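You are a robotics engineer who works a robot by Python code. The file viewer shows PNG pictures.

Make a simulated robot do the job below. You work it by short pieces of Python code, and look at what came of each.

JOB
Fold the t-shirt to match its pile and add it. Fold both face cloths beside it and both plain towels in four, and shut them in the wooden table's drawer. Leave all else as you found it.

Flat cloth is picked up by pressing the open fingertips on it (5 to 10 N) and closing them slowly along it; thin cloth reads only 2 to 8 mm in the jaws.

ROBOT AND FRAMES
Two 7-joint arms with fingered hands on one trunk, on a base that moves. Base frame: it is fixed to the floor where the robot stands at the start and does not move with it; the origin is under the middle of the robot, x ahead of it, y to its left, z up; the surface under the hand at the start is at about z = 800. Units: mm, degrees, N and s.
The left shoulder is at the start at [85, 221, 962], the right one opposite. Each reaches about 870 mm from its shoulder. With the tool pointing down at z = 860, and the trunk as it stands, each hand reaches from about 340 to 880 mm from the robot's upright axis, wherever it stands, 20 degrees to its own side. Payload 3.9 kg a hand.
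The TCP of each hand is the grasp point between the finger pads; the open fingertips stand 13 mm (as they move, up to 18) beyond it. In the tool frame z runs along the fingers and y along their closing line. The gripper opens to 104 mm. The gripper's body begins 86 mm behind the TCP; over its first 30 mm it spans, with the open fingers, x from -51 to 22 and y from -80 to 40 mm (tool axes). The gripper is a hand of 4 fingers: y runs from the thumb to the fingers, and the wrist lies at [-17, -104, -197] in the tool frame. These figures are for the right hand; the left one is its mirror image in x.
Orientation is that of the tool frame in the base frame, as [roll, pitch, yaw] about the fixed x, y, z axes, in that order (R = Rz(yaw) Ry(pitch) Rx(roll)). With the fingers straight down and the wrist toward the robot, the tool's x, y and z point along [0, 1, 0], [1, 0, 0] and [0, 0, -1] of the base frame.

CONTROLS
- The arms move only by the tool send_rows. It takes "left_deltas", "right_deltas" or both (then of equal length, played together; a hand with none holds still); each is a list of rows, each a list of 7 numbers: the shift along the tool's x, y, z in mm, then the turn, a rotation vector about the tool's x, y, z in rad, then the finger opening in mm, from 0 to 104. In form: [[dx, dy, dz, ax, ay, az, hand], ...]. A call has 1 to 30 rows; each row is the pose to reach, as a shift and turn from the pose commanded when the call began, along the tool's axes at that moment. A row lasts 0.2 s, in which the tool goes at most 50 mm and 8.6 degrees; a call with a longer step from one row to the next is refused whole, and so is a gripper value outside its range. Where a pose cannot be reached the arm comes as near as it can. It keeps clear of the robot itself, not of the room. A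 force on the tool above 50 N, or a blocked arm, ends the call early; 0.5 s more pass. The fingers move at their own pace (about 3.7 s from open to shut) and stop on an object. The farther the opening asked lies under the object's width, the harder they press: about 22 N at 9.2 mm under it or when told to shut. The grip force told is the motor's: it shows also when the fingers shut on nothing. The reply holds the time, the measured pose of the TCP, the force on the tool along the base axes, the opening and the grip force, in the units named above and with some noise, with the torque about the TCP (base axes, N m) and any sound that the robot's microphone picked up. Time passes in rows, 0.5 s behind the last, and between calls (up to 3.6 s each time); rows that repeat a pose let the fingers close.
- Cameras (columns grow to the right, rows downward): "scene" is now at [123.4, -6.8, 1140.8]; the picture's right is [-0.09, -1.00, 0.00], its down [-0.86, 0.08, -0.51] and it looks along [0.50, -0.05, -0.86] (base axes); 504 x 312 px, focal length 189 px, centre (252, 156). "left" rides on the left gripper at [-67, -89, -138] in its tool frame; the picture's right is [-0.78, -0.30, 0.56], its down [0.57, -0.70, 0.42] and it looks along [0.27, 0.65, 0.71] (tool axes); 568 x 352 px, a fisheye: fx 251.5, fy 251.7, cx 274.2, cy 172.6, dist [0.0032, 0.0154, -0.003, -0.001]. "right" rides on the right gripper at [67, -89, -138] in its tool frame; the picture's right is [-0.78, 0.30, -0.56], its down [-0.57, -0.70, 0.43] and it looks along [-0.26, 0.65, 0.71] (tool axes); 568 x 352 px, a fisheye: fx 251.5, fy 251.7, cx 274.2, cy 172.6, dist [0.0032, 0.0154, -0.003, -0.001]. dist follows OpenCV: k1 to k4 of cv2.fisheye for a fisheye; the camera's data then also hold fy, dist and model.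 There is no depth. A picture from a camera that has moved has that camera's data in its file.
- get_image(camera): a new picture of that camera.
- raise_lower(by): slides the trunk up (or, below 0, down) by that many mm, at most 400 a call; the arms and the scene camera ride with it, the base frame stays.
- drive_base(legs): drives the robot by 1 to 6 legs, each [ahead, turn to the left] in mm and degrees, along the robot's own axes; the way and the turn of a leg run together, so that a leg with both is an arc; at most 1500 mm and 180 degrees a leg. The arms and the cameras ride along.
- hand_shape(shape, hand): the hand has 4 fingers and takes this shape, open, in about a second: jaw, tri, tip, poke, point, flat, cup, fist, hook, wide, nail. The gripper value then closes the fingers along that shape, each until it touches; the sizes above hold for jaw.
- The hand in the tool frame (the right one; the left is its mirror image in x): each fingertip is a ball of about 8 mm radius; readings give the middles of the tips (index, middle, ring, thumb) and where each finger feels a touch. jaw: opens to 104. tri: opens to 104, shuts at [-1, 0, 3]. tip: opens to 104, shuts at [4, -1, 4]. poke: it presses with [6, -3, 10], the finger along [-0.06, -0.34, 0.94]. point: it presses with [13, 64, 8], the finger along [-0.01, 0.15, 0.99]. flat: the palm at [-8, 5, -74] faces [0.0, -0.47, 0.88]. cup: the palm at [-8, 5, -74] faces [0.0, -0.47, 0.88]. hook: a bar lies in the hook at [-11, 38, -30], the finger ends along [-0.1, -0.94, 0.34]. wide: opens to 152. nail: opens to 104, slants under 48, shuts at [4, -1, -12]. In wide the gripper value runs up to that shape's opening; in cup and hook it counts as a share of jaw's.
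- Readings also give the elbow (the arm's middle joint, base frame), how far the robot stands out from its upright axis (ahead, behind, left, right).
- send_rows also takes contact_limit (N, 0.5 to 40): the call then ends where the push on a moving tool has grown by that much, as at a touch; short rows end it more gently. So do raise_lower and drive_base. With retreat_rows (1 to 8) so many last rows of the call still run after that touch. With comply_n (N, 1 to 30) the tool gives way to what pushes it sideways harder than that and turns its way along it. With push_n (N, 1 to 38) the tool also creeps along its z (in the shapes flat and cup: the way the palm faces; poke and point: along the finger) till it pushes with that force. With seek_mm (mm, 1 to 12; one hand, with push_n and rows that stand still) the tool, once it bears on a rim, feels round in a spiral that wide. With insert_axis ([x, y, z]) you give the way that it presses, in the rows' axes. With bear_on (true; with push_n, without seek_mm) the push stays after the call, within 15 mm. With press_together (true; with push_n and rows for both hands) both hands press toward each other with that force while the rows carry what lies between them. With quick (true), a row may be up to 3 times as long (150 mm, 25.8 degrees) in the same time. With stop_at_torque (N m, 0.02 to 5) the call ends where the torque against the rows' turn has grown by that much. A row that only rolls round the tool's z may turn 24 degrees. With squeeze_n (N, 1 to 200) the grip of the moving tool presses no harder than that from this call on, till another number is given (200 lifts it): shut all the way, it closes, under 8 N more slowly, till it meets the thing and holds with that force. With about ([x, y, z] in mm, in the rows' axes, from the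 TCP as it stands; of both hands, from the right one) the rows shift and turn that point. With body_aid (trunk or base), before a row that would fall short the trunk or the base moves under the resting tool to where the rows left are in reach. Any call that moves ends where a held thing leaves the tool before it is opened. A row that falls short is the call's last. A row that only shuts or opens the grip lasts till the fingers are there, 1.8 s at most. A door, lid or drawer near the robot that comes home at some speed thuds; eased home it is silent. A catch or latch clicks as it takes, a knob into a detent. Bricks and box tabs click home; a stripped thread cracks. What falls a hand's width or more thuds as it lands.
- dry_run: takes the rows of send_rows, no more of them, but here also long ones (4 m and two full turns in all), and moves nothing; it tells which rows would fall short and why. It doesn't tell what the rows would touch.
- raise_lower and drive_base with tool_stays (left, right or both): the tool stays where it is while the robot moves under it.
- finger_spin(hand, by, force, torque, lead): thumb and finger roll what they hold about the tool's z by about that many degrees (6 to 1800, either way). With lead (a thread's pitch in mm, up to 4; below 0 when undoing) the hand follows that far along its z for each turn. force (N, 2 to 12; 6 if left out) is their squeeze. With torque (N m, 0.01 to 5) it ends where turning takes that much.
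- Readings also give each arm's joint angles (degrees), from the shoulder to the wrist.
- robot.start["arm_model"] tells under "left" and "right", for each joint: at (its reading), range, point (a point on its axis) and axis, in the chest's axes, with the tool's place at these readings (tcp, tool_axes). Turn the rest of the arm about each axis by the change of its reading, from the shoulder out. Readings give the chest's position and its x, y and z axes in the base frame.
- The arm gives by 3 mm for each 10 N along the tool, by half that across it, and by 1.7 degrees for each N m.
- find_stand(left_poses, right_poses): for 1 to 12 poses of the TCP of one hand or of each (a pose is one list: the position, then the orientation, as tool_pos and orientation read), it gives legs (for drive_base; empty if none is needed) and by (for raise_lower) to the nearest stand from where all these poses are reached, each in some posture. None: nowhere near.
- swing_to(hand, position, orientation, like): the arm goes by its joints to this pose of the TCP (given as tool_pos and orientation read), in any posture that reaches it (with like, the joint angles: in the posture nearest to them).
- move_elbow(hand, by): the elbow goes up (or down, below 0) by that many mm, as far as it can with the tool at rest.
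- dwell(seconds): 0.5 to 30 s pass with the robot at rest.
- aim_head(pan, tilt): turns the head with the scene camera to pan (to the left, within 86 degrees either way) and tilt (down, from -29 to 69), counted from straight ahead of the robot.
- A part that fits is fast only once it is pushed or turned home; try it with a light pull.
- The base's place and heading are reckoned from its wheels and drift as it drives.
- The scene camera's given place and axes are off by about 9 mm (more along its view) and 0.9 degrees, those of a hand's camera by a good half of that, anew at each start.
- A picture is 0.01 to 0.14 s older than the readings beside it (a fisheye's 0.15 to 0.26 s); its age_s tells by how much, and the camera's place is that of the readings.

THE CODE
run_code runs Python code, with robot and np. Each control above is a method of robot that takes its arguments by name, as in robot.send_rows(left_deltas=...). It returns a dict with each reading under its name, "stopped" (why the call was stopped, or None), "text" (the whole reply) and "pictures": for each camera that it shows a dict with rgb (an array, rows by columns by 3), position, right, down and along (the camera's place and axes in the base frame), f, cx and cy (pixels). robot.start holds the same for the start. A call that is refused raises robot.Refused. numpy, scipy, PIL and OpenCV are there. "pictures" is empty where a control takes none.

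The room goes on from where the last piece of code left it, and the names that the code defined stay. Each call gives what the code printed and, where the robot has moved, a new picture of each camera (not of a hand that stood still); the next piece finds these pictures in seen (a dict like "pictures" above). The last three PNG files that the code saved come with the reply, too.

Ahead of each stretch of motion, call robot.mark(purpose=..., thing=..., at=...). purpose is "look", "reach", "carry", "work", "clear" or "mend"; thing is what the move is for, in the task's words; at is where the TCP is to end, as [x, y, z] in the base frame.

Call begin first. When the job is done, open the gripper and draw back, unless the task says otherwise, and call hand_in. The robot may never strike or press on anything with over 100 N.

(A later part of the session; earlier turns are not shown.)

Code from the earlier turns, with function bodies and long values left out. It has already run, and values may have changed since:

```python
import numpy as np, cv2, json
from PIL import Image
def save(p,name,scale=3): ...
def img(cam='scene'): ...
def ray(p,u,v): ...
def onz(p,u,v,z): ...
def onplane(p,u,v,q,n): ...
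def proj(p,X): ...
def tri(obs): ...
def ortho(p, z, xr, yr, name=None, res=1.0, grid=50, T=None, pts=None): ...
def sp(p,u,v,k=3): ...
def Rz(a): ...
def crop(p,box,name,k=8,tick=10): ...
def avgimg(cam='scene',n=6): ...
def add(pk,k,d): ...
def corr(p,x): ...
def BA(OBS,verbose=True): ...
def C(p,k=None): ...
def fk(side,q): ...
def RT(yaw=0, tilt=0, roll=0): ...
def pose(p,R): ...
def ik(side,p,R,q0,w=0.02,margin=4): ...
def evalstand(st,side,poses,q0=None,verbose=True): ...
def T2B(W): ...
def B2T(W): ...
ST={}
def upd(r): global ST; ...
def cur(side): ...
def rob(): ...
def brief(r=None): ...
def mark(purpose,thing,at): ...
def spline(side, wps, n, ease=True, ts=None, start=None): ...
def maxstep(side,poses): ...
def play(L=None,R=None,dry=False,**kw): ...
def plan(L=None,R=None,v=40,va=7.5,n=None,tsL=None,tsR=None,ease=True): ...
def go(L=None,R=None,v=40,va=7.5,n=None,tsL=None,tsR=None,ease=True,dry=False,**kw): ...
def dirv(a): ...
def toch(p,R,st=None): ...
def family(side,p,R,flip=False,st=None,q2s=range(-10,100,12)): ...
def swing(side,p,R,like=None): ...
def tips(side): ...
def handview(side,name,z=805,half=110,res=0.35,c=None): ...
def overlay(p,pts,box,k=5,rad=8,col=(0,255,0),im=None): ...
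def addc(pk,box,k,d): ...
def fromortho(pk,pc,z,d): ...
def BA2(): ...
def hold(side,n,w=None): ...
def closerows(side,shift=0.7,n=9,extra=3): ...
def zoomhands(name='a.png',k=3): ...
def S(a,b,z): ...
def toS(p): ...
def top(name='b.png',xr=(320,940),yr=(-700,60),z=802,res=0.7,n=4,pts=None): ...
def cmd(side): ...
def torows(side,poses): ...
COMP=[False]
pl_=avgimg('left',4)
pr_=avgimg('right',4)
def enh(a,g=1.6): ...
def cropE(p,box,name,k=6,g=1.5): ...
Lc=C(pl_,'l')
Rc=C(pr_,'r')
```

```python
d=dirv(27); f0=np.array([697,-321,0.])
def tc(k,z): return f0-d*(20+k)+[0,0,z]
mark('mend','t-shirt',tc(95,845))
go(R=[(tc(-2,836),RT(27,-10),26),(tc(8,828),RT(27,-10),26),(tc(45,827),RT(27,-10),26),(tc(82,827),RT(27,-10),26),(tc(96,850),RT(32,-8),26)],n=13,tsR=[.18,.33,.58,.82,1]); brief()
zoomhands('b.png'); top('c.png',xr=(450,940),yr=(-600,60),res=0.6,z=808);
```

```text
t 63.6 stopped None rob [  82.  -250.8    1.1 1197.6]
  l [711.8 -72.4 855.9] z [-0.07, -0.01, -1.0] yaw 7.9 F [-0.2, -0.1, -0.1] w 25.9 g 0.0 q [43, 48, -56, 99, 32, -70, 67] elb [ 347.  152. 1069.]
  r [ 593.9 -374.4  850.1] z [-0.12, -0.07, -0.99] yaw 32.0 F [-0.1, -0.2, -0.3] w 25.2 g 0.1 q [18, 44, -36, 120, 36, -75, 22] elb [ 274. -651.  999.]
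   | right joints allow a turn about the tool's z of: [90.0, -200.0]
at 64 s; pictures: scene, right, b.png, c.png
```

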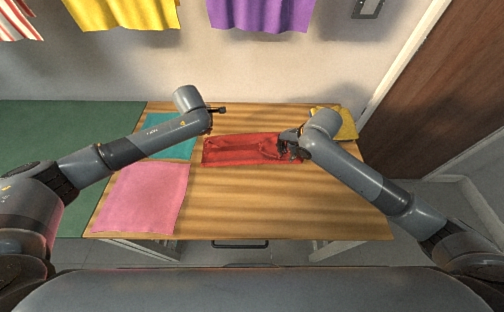

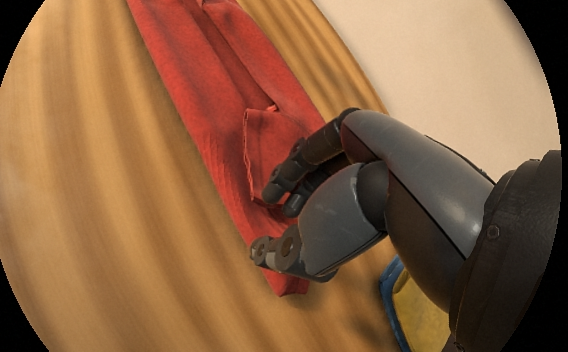

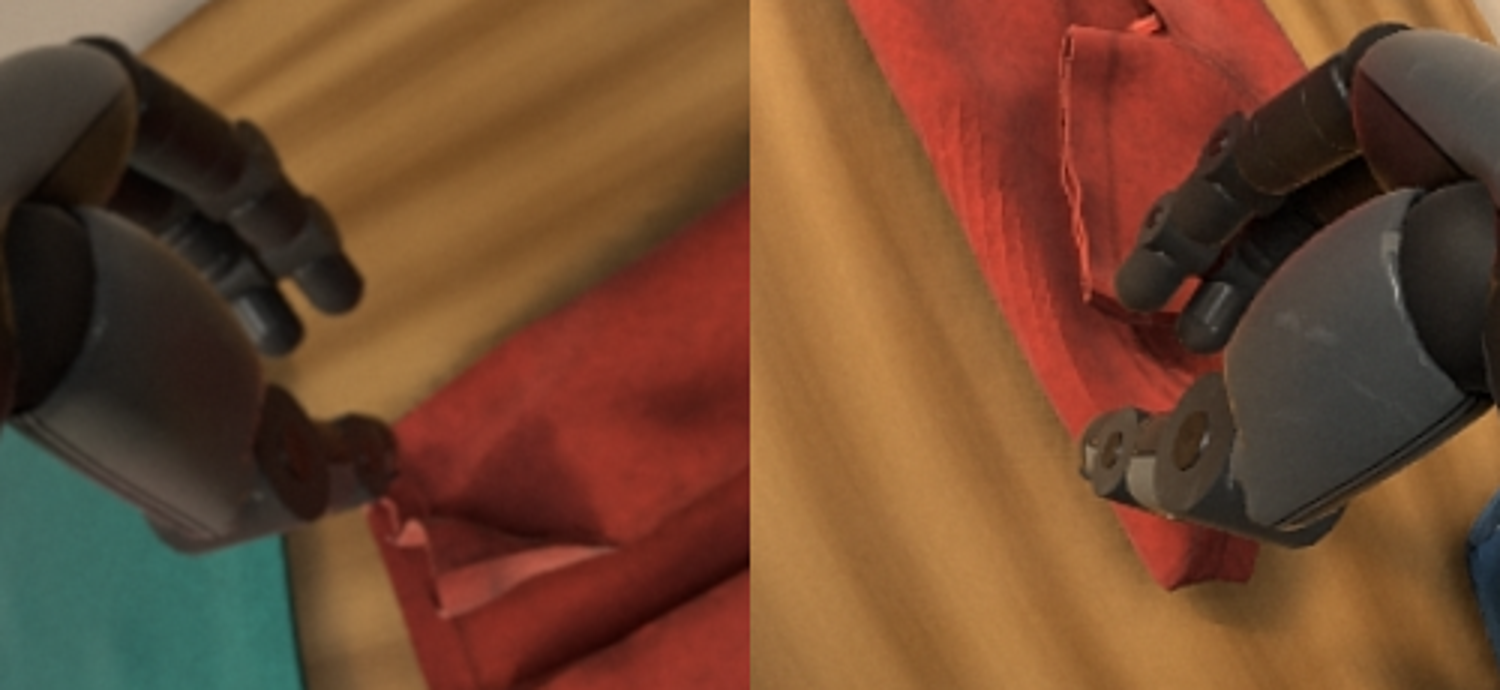

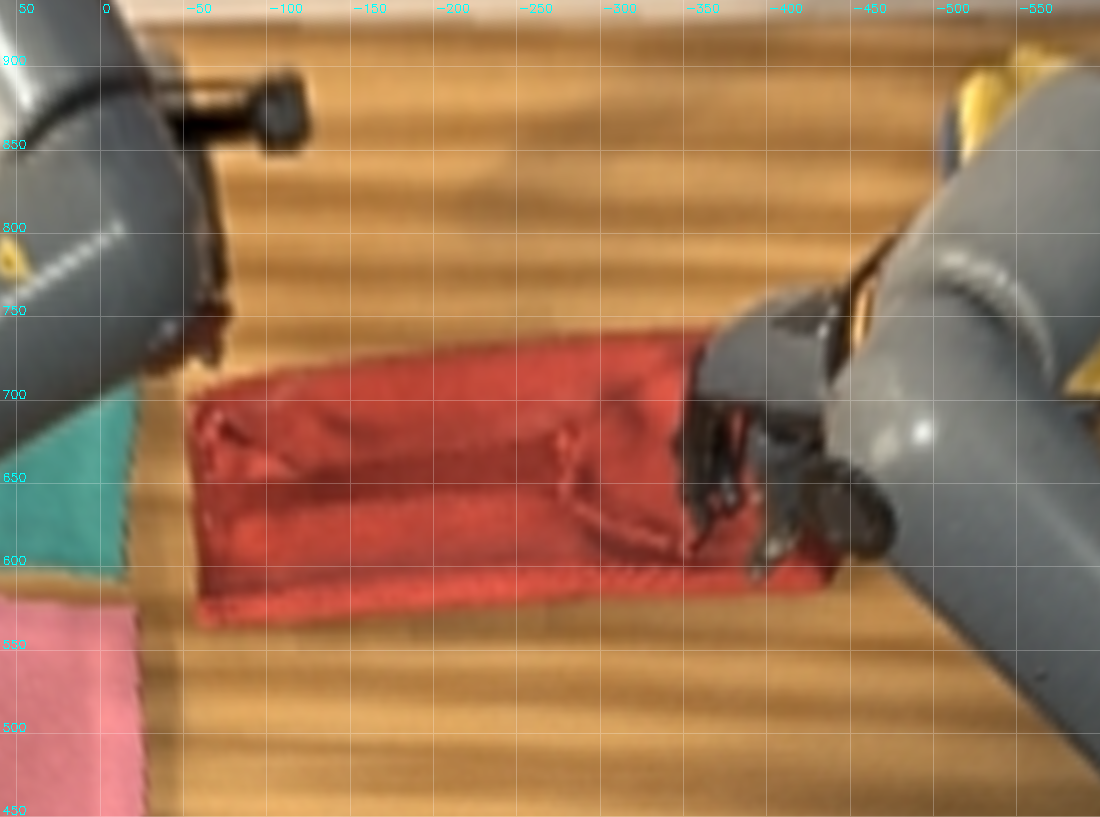

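```python
gL=np.array([591,-58-7-28,0.]); gR=np.array([679,-53-8-28,0.])
YL,YR=-84,88
l,r=plan(L=[([640,-60,868],RT(-45,0),34),(gL+[0,0,848],RT(YL,1),40)],R=[([655,-230,880],RT(70,0),34),(gR+[0,0,850],RT(YR,1),40)],n=12,tsL=[.5,1],tsR=[.55,1])
play(l,r,dry=True)
evalstand(rob(),'left',[(gL+[0,0,815],RT(YL)),([600,-250,930],RT(YL)),([612,-390,830],RT(YL)),([615,-460,830],RT(YL))],ST['left_joint angles'])
evalstand(rob(),'right',[(gR+[0,0,815],RT(YR)),([690,-250,930],RT(YR)),([700,-385,830],RT(YR,15))],ST['right_joint angles'])
```

```text
every row is in reach
left fingertips at the last pose, as now bent (base frame): [[587.0, 97.0, 844.0], [605.0, 106.0, 844.0], [623.0, 115.0, 848.0], [576.0, 140.0, 844.0]]
right fingertips at the last pose, as now bent (base frame): [[651.0, 172.0, 847.0], [670.0, 179.0, 847.0], [689.0, 185.0, 851.0], [673.0, 134.0, 847.0]]
l [591. -93. 815.] err 0.0 0.0 q [ 28.  53. -39. 105.  85. -64. -48.] elb [ 289.  182. 1048.]
l [ 600 -250  930] err 0.0 0.0 q [ 46.  39. -45. 109.  76. -72. -22.] elb [ 372.  112. 1059.]
l [ 612 -390  830] err 0.0 0.0 q [ 51.  15. -58.  82.  64. -60. -22.] elb [ 397.  -10. 1033.]
l [ 615 -460  830] err 0.0 0.0 q [ 58.   3. -60.  68.  64. -57. -22.] elb [ 405.  -77. 1050.]
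r [679. -89. 815.] err 0.0 0.0 q [ 57.  -1. -42.  51.  64. -64. -45.] elb [ 409. -400. 1052.]
r [ 690 -250  930] err 0.0 0.0 q [ 49.  22. -30.  83.  71. -84. -41.] elb [ 407. -528. 1044.]
r [ 700 -385  830] err 0.0 0.0 q [ 36.  28. -16.  70.  85. -82. -72.] elb [ 361. -574. 1010.]
at 64 s; pictures: scene
```

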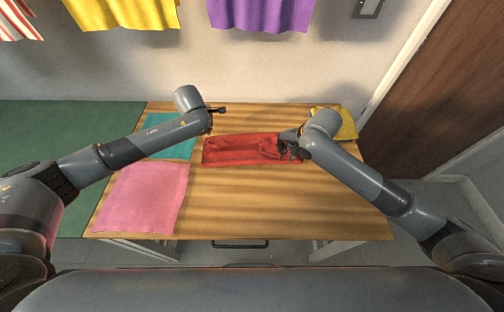

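```python
mark('reach','t-shirt',gR+[0,0,850])
play(l,r); brief()
Image.fromarray(enh(np.hstack([handview('left',None,805,c=[630,-90]),handview('right',None,805,c=[630,-90])]),1.3)).save('a.png')
top('c.png',xr=(450,940),yr=(-600,60),res=0.6,z=805);
```

```text
t 67.9 stopped None rob [  82.  -250.8    1.1 1198.4]
  l [591.7 -92.7 848.5] z [0.0, -0.02, -1.0] yaw -83.8 F [0.2, 0.0, 0.0] w 39.6 g 0.0 q [43, 66, -56, 109, 99, -53, -46] elb [ 313.  209. 1127.]
  r [678.9 -89.1 849.7] z [0.0, 0.02, -1.0] yaw 87.9 F [-0.1, -0.2, -0.1] w 39.2 g 0.2 q [59, 6, -49, 60, 71, -63, -39] elb [ 424. -428. 1065.]
   | left joints allow a turn about the tool's z of: [70.0, -140.0]
   | right joints allow a turn about the tool's z of: [70.0, -20.0]
at 68 s; pictures: scene, right, left, a.png, c.png
```

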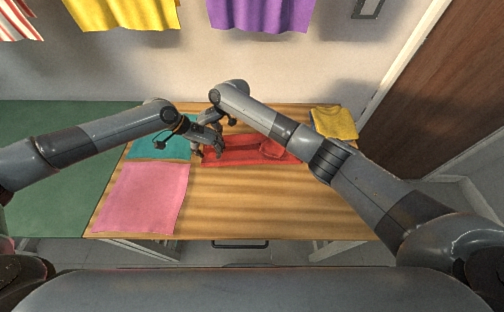

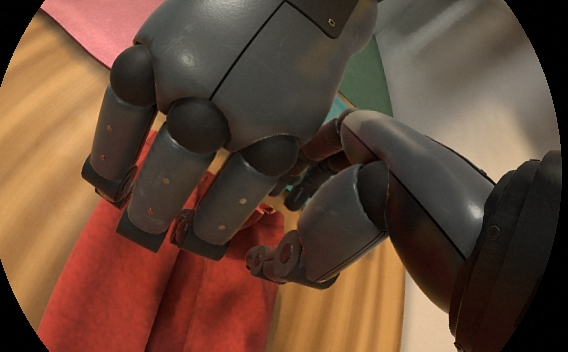

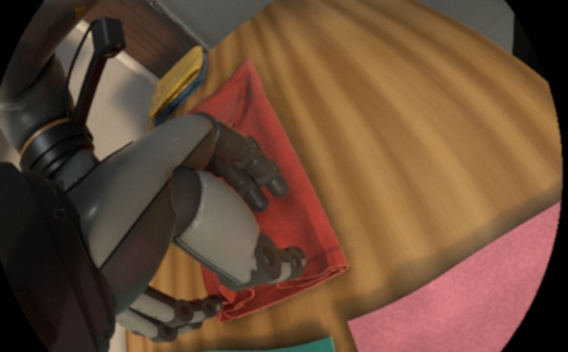

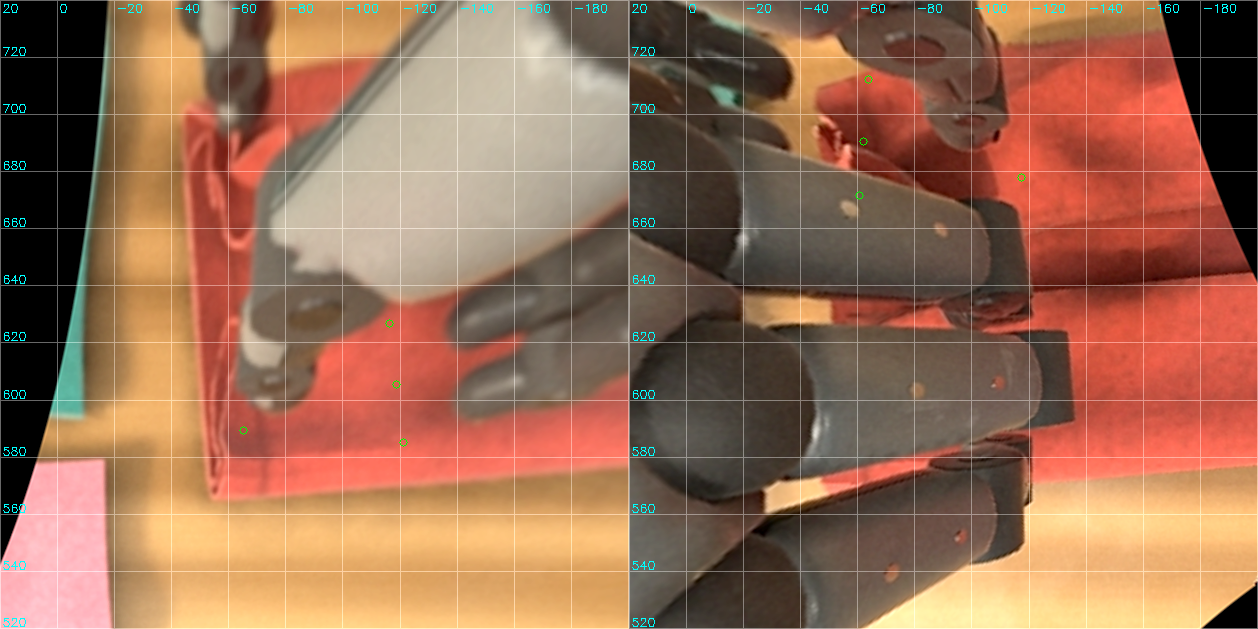

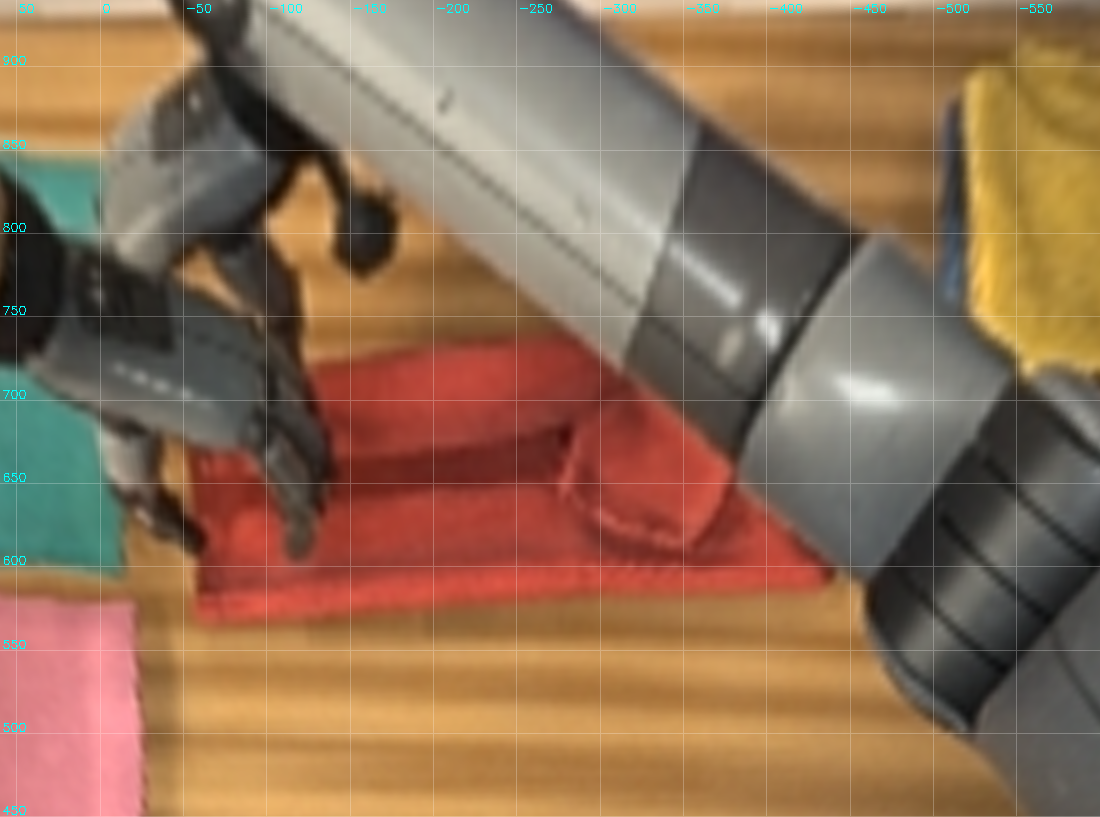

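```python
gL=np.array([591,-86,0.]); gR=np.array([680,-83,0.])
mark('reach','t-shirt',gR+[0,0,817])
go(L=[(gL+[0,0,819],RT(YL,2),40)],R=[(gR+[0,0,822],RT(YR,1),40)],n=4)
play(hold('left',4),hold('right',4),push_n=8); brief()
mark('work','t-shirt',gR+[0,-18,816])
play(closerows('left',0.7,9),closerows('right',-1.0,9),push_n=8); brief()
zoomhands('a.png')
```

```text
t 70.1 stopped None rob [  82.  -250.8    1.1 1198.4]
  l [590.4 -86.3 814.5] z [0.0, -0.03, -1.0] yaw -84.2 F [-0.6, 0.1, 8.5] w 40.0 g 0.2 q [40, 63, -56, 104, 99, -51, -51] elb [ 311.  203. 1110.]
  r [679.1 -82.5 817.3] z [-0.0, 0.02, -1.0] yaw 87.9 F [0.7, -0.4, 7.6] w 40.0 g 0.1 q [60, 2, -49, 50, 72, -60, -44] elb [ 420. -405. 1065.]
   | left_mean force: [-0.31, 0.01, 3.78]
   | right_mean force: [0.4, -0.29, 2.98]
   | left joints allow a turn about the tool's z of: [70.0, -150.0]
   | right joints allow a turn about the tool's z of: [70.0, -10.0]
t 73.3 stopped None rob [  82.  -250.8    1.1 1198.1]
  l [591.7 -98.4 813. ] z [0.01, -0.03, -1.0] yaw -84.2 F [-1.1, 2.1, 8.8] w 9.6 g 21.8 q [41, 62, -57, 104, 97, -51, -50] elb [ 315.  198. 1106.]
  r [678.3 -97.6 815.7] z [0.0, 0.03, -1.0] yaw 88.1 F [-0.8, 0.5, 9.3] w 9.2 g 21.4 q [57, 5, -49, 55, 72, -60, -44] elb [ 417. -423. 1055.]
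   | left_mean force: [-1.18, 2.09, 8.52]
   | right_mean force: [-1.15, 1.68, 8.14]
   | left joints allow a turn about the tool's z of: [70.0, -150.0]
   | right joints allow a turn about the tool's z of: [80.0, -10.0]
at 73 s; pictures: scene, right, left, a.png
```

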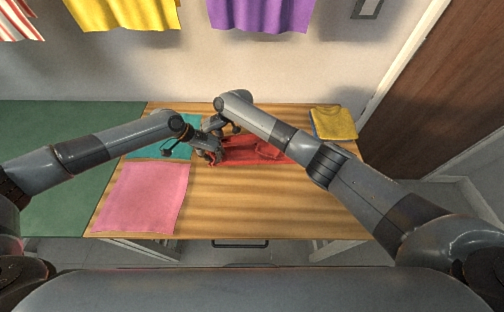

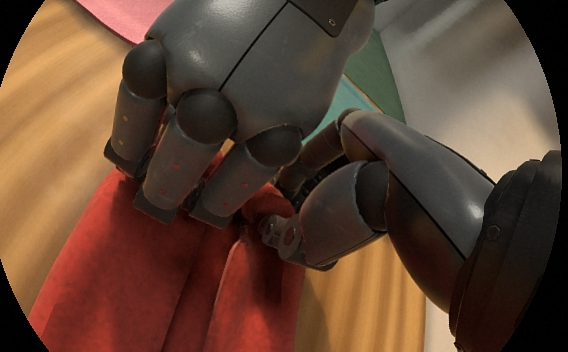

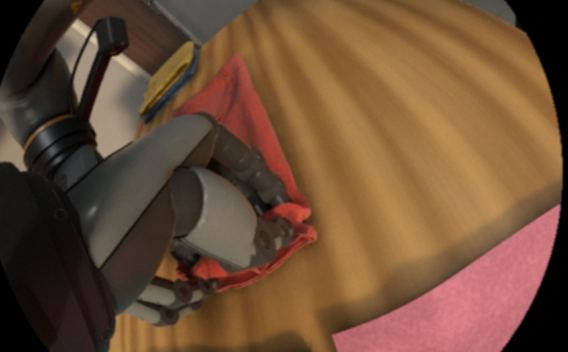

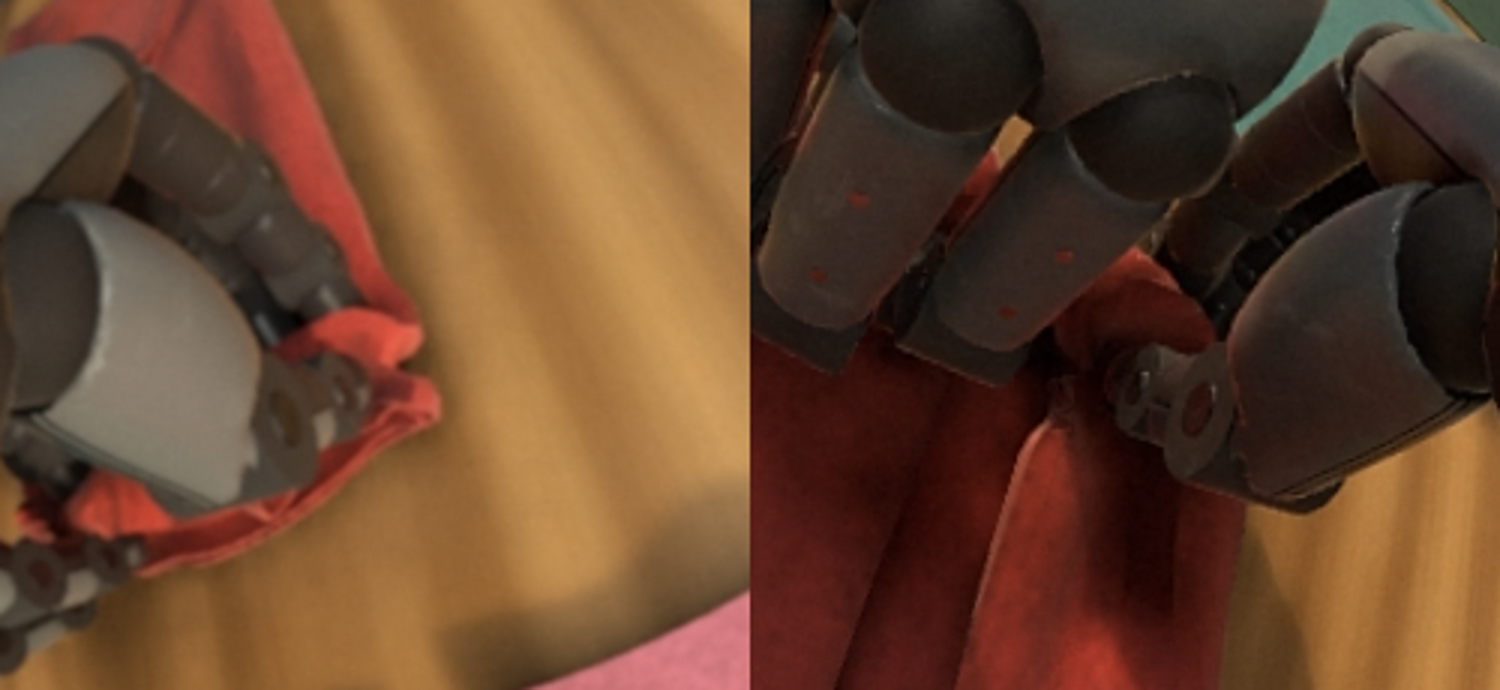

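```python
COMP[0]=True
uL,uR=591.5,678.5
def hp(u0,v,z): return [u0+(-v-98)*0.06,v,z]
mark('work','t-shirt',hp(uR,-250,942))
W=[(-118,862),(-175,918),(-250,942)]
go(L=[(hp(uL,v,z),RT(YL,0),0) for v,z in W],R=[(hp(uR,v,z),RT(YR,t),0) for (v,z),t in zip(W,(2,5,9))],n=11); brief()
zoomhands('a.png'); top('c.png',xr=(450,940),yr=(-600,60),res=0.6,z=805);
```

```text
t 76.2 stopped None rob [  82.  -250.8    1.1 1198.1]
  l [ 601.7 -250.2  942.1] z [-0.01, -0.01, -1.0] yaw -83.8 F [0.7, 0.5, -0.3] w 8.5 g 22.0 q [59, 49, -59, 109, 88, -59, -20] elb [ 393.  136. 1132.]
  r [ 689.5 -251.6  941.7] z [0.0, 0.15, -0.99] yaw 87.9 F [-0.5, -0.4, -0.1] w 4.8 g 22.0 q [48, 29, -32, 86, 83, -76, -43] elb [ 403. -561. 1053.]
   | left joints allow a turn about the tool's z of: [90.0, -120.0]
   | right joints allow a turn about the tool's z of: [80.0, -70.0]
at 77 s; pictures: scene, right, left, a.png, c.png
```

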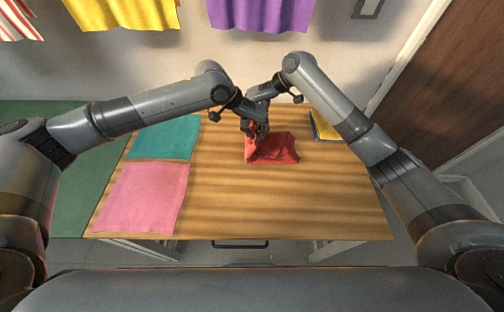

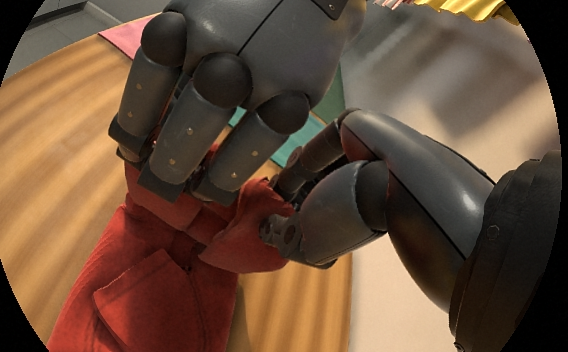

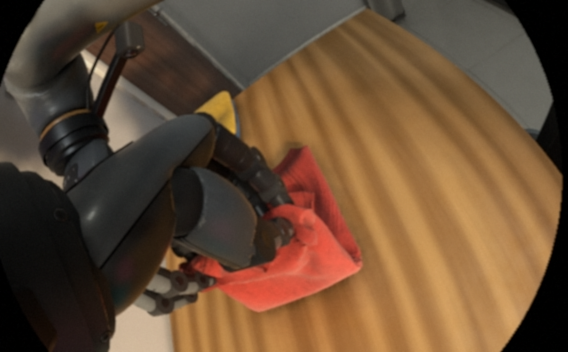

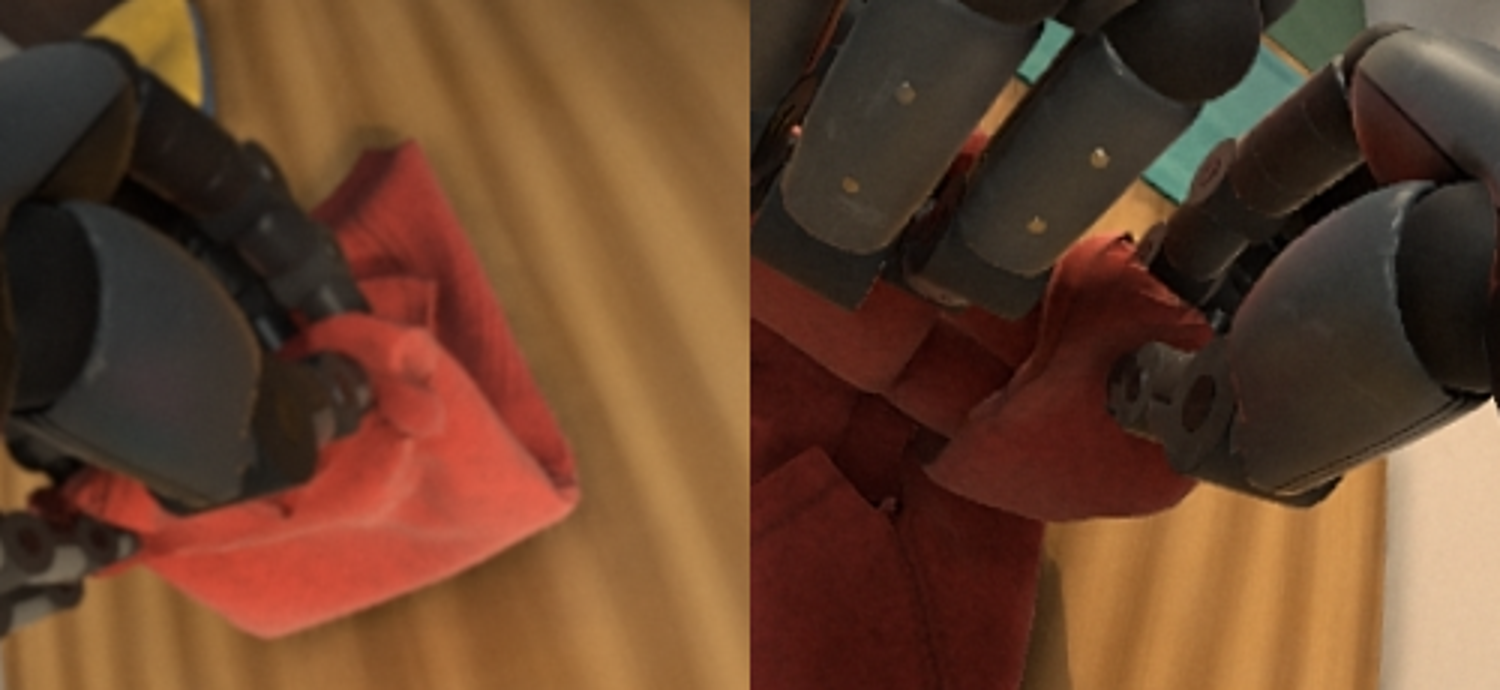

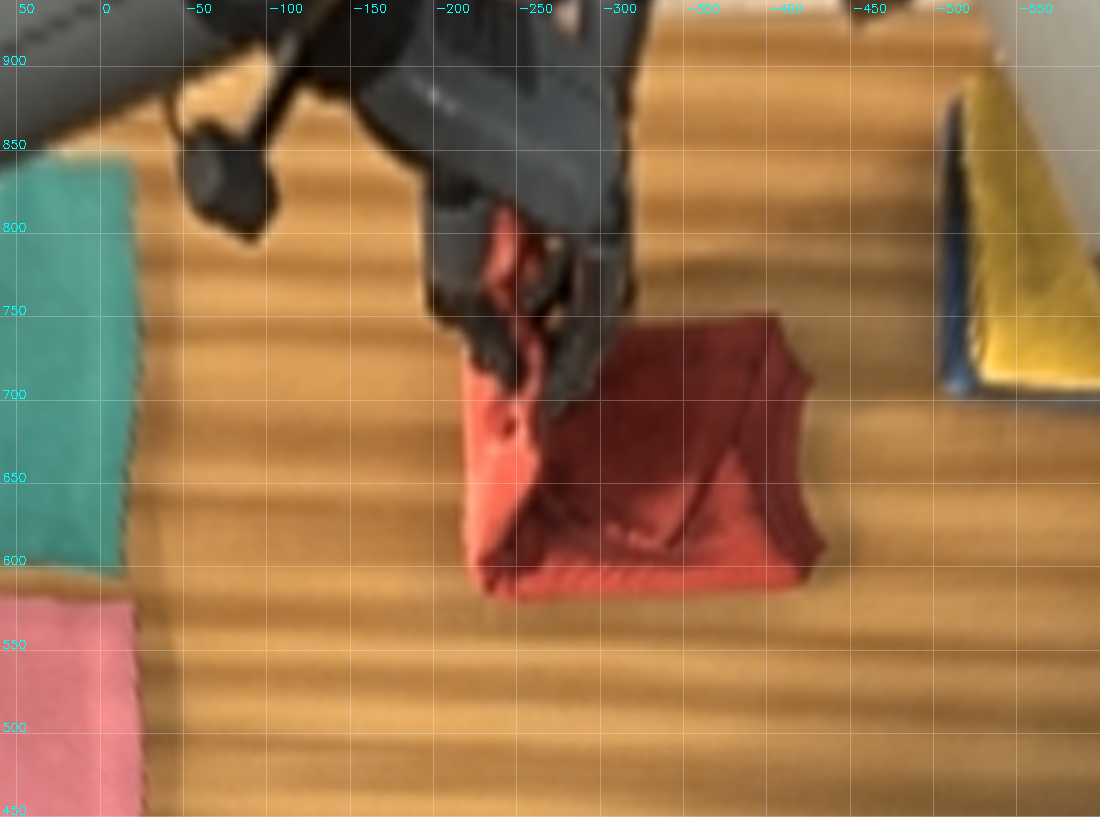

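```python
mark('work','t-shirt',[711,-370,838])
go(L=[([613,-312,912],RT(YL,-3),0),([624,-368,838],RT(YL,-6),0)],R=[([700,-312,912],RT(YR,14),0),([711,-368,841],RT(YR,18),0)],n=9); brief()
zoomhands('a.png'); top('c.png',xr=(450,940),yr=(-600,60),res=0.6,z=810);
```

```text
t 79.1 stopped None rob [  82.  -250.8    1.1 1198.4]
  l [ 623.8 -367.   838.2] z [-0.0, 0.11, -0.99] yaw -84.2 F [0.2, 0.1, 0.1] w 5.9 g 21.6 q [65, 22, -72, 82, 76, -55, -17] elb [ 432.    4. 1098.]
  r [ 710.3 -368.1  840.4] z [0.01, 0.31, -0.95] yaw 87.9 F [-0.4, -0.1, 0.3] w 4.4 g 22.2 q [40, 31, -23, 67, 94, -77, -73] elb [ 376. -583. 1030.]
   | left joints allow a turn about the tool's z of: [50.0, -120.0]
   | right joints allow a turn about the tool's z of: [80.0, -30.0]
at 79 s; pictures: scene, right, left, a.png, c.png
```

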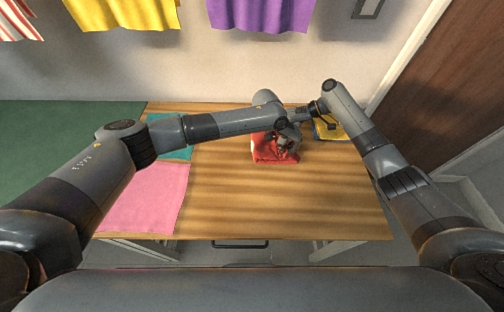

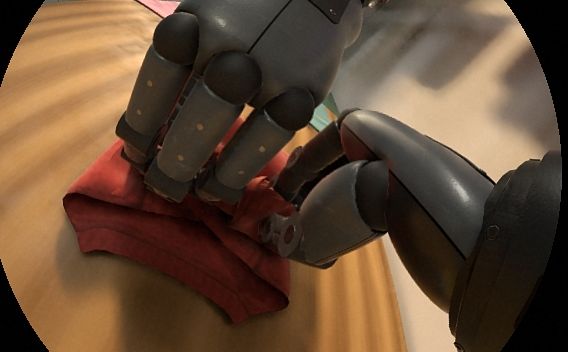

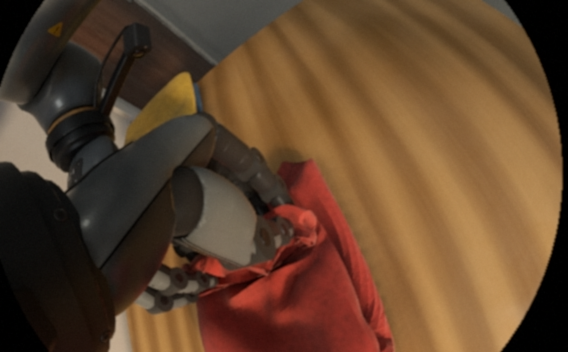

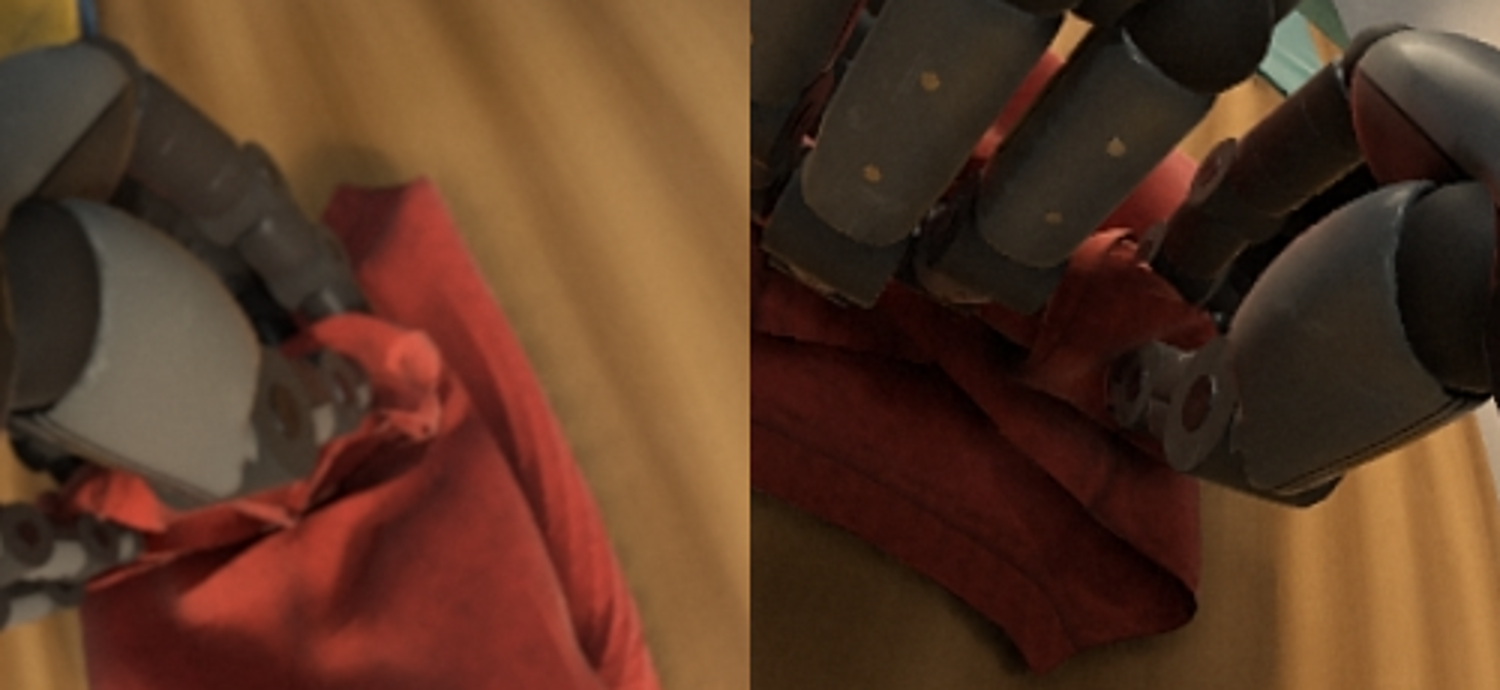

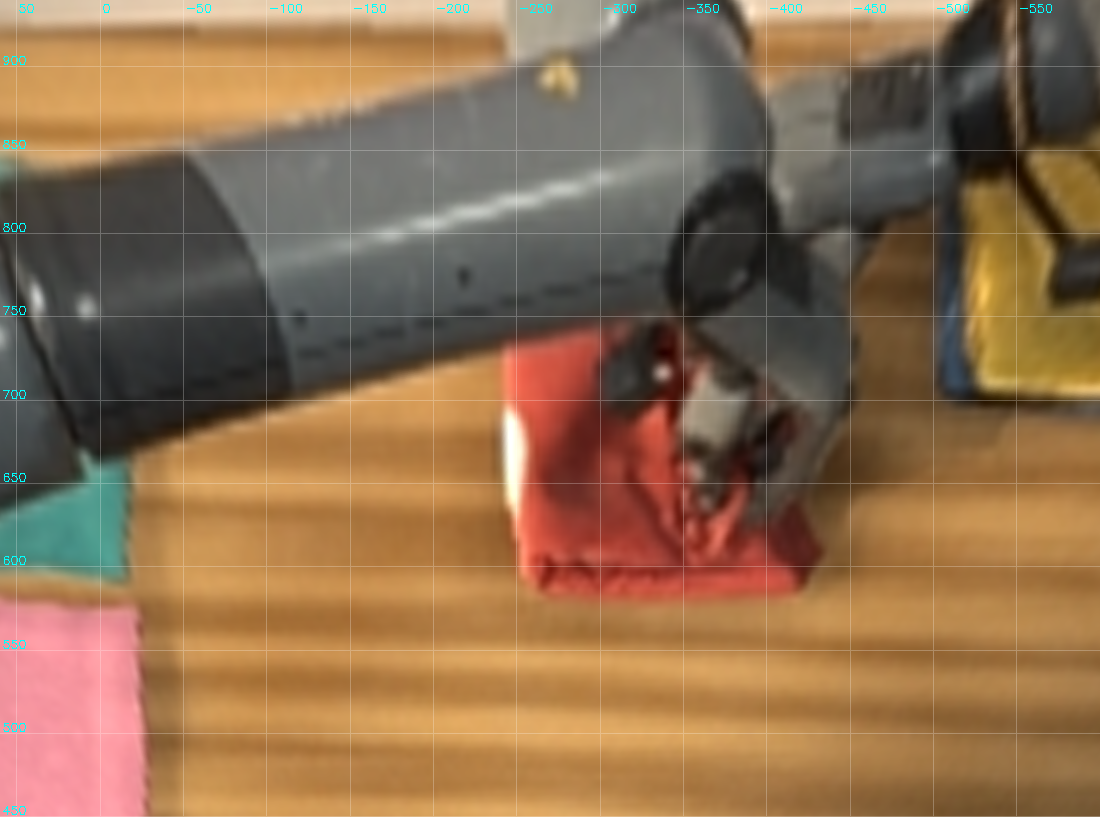

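```python
mark('work','t-shirt',[716,-458,862])
go(L=[([624,-376,833],RT(YL,-1),12),([625,-390,828],RT(YL,5),28),([627,-420,826],RT(YL,5),28),([628,-446,826],RT(YL,5),28),([626,-456,858],RT(YL,5),28)],
   R=[([711,-375,837],RT(YR,10),12),([712,-389,832],RT(YR,-1),28),([714,-419,830],RT(YR,-5),28),([715,-445,830],RT(YR,-5),28),([716,-455,864],RT(YR,-5),28)],n=14,tsL=[.15,.35,.55,.78,1],tsR=[.15,.35,.55,.78,1]); brief()
zoomhands('a.png')
```

```text
t 82.4 stopped None rob [  82.  -250.8    1.1 1198.1]
  l [ 626.3 -455.7  857.4] z [0.01, -0.08, -1.0] yaw -83.9 F [0.1, 0.0, -0.2] w 27.4 g 0.0 q [66, 11, -69, 73, 78, -47, -20] elb [ 431.  -47. 1091.]
  r [ 716.7 -454.8  863.9] z [0.0, -0.08, -1.0] yaw 88.0 F [0.0, -0.2, -0.5] w 25.9 g 0.0 q [45, 41, -31, 73, 84, -83, -63] elb [ 383. -615. 1067.]
   | left joints allow a turn about the tool's z of: [30.0, -100.0]
   | right joints allow a turn about the tool's z of: [70.0, -40.0]
at 83 s; pictures: scene, right, left, a.png
```

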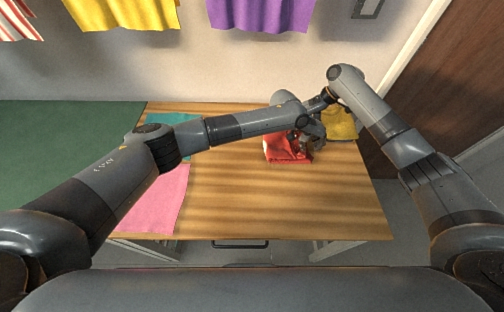

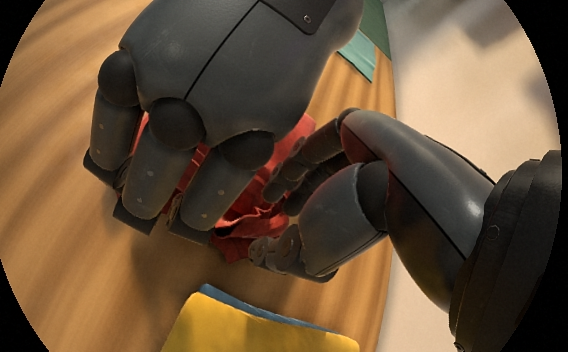

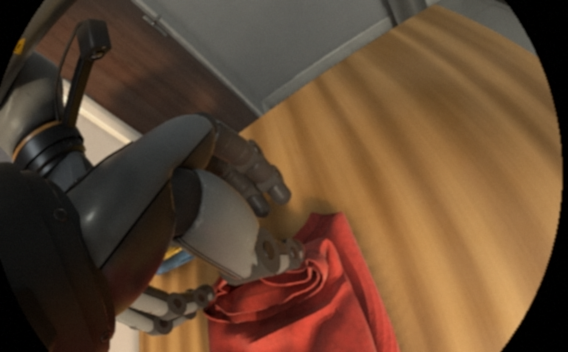

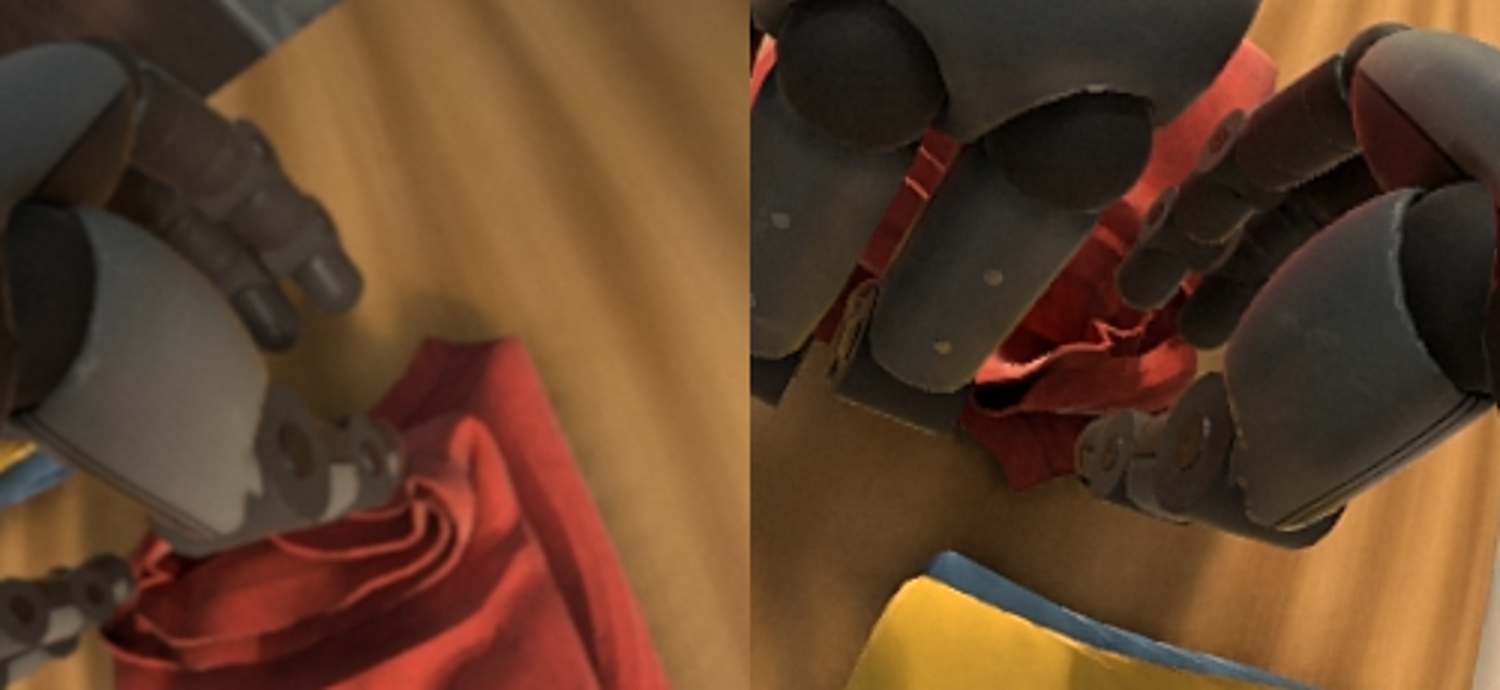

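```python
mark('mend','t-shirt',[655,-290,880])
go(L=[([622,-400,885],RT(-80,3),28),([640,-285,875],RT(-70,0),28)],R=[([712,-452,885],RT(86,0),28),([690,-445,895],RT(80,5),28)],n=7); brief()
zoomhands('a.png'); top('c.png',xr=(500,940),yr=(-650,-150),res=0.5,z=815);
Image.fromarray(enh(np.hstack([handview('left',None,815,c=[670,-380],half=125,res=.38),handview('right',None,815,c=[670,-380],half=125,res=.38)]),1.4)).save('b.png')
```

```text
t 85.0 stopped None rob [  82.  -250.8    1.1 1197.8]
  l [ 639.9 -286.3  874. ] z [-0.0, -0.0, -1.0] yaw -70.3 F [-0.3, 0.0, 0.1] w 27.4 g 0.2 q [58, 39, -66, 99, 71, -50, -5] elb [ 405.   95. 1100.]
  r [ 690.1 -444.3  894.9] z [0.01, 0.09, -1.0] yaw 80.1 F [0.2, -0.2, -0.2] w 25.9 g 0.1 q [35, 45, -22, 87, 88, -79, -54] elb [ 345. -646. 1050.]
   | left joints allow a turn about the tool's z of: [90.0, -120.0]
   | right joints allow a turn about the tool's z of: [150.0, -130.0]
at 85 s; pictures: scene, right, left, a.png, c.png, b.png
```

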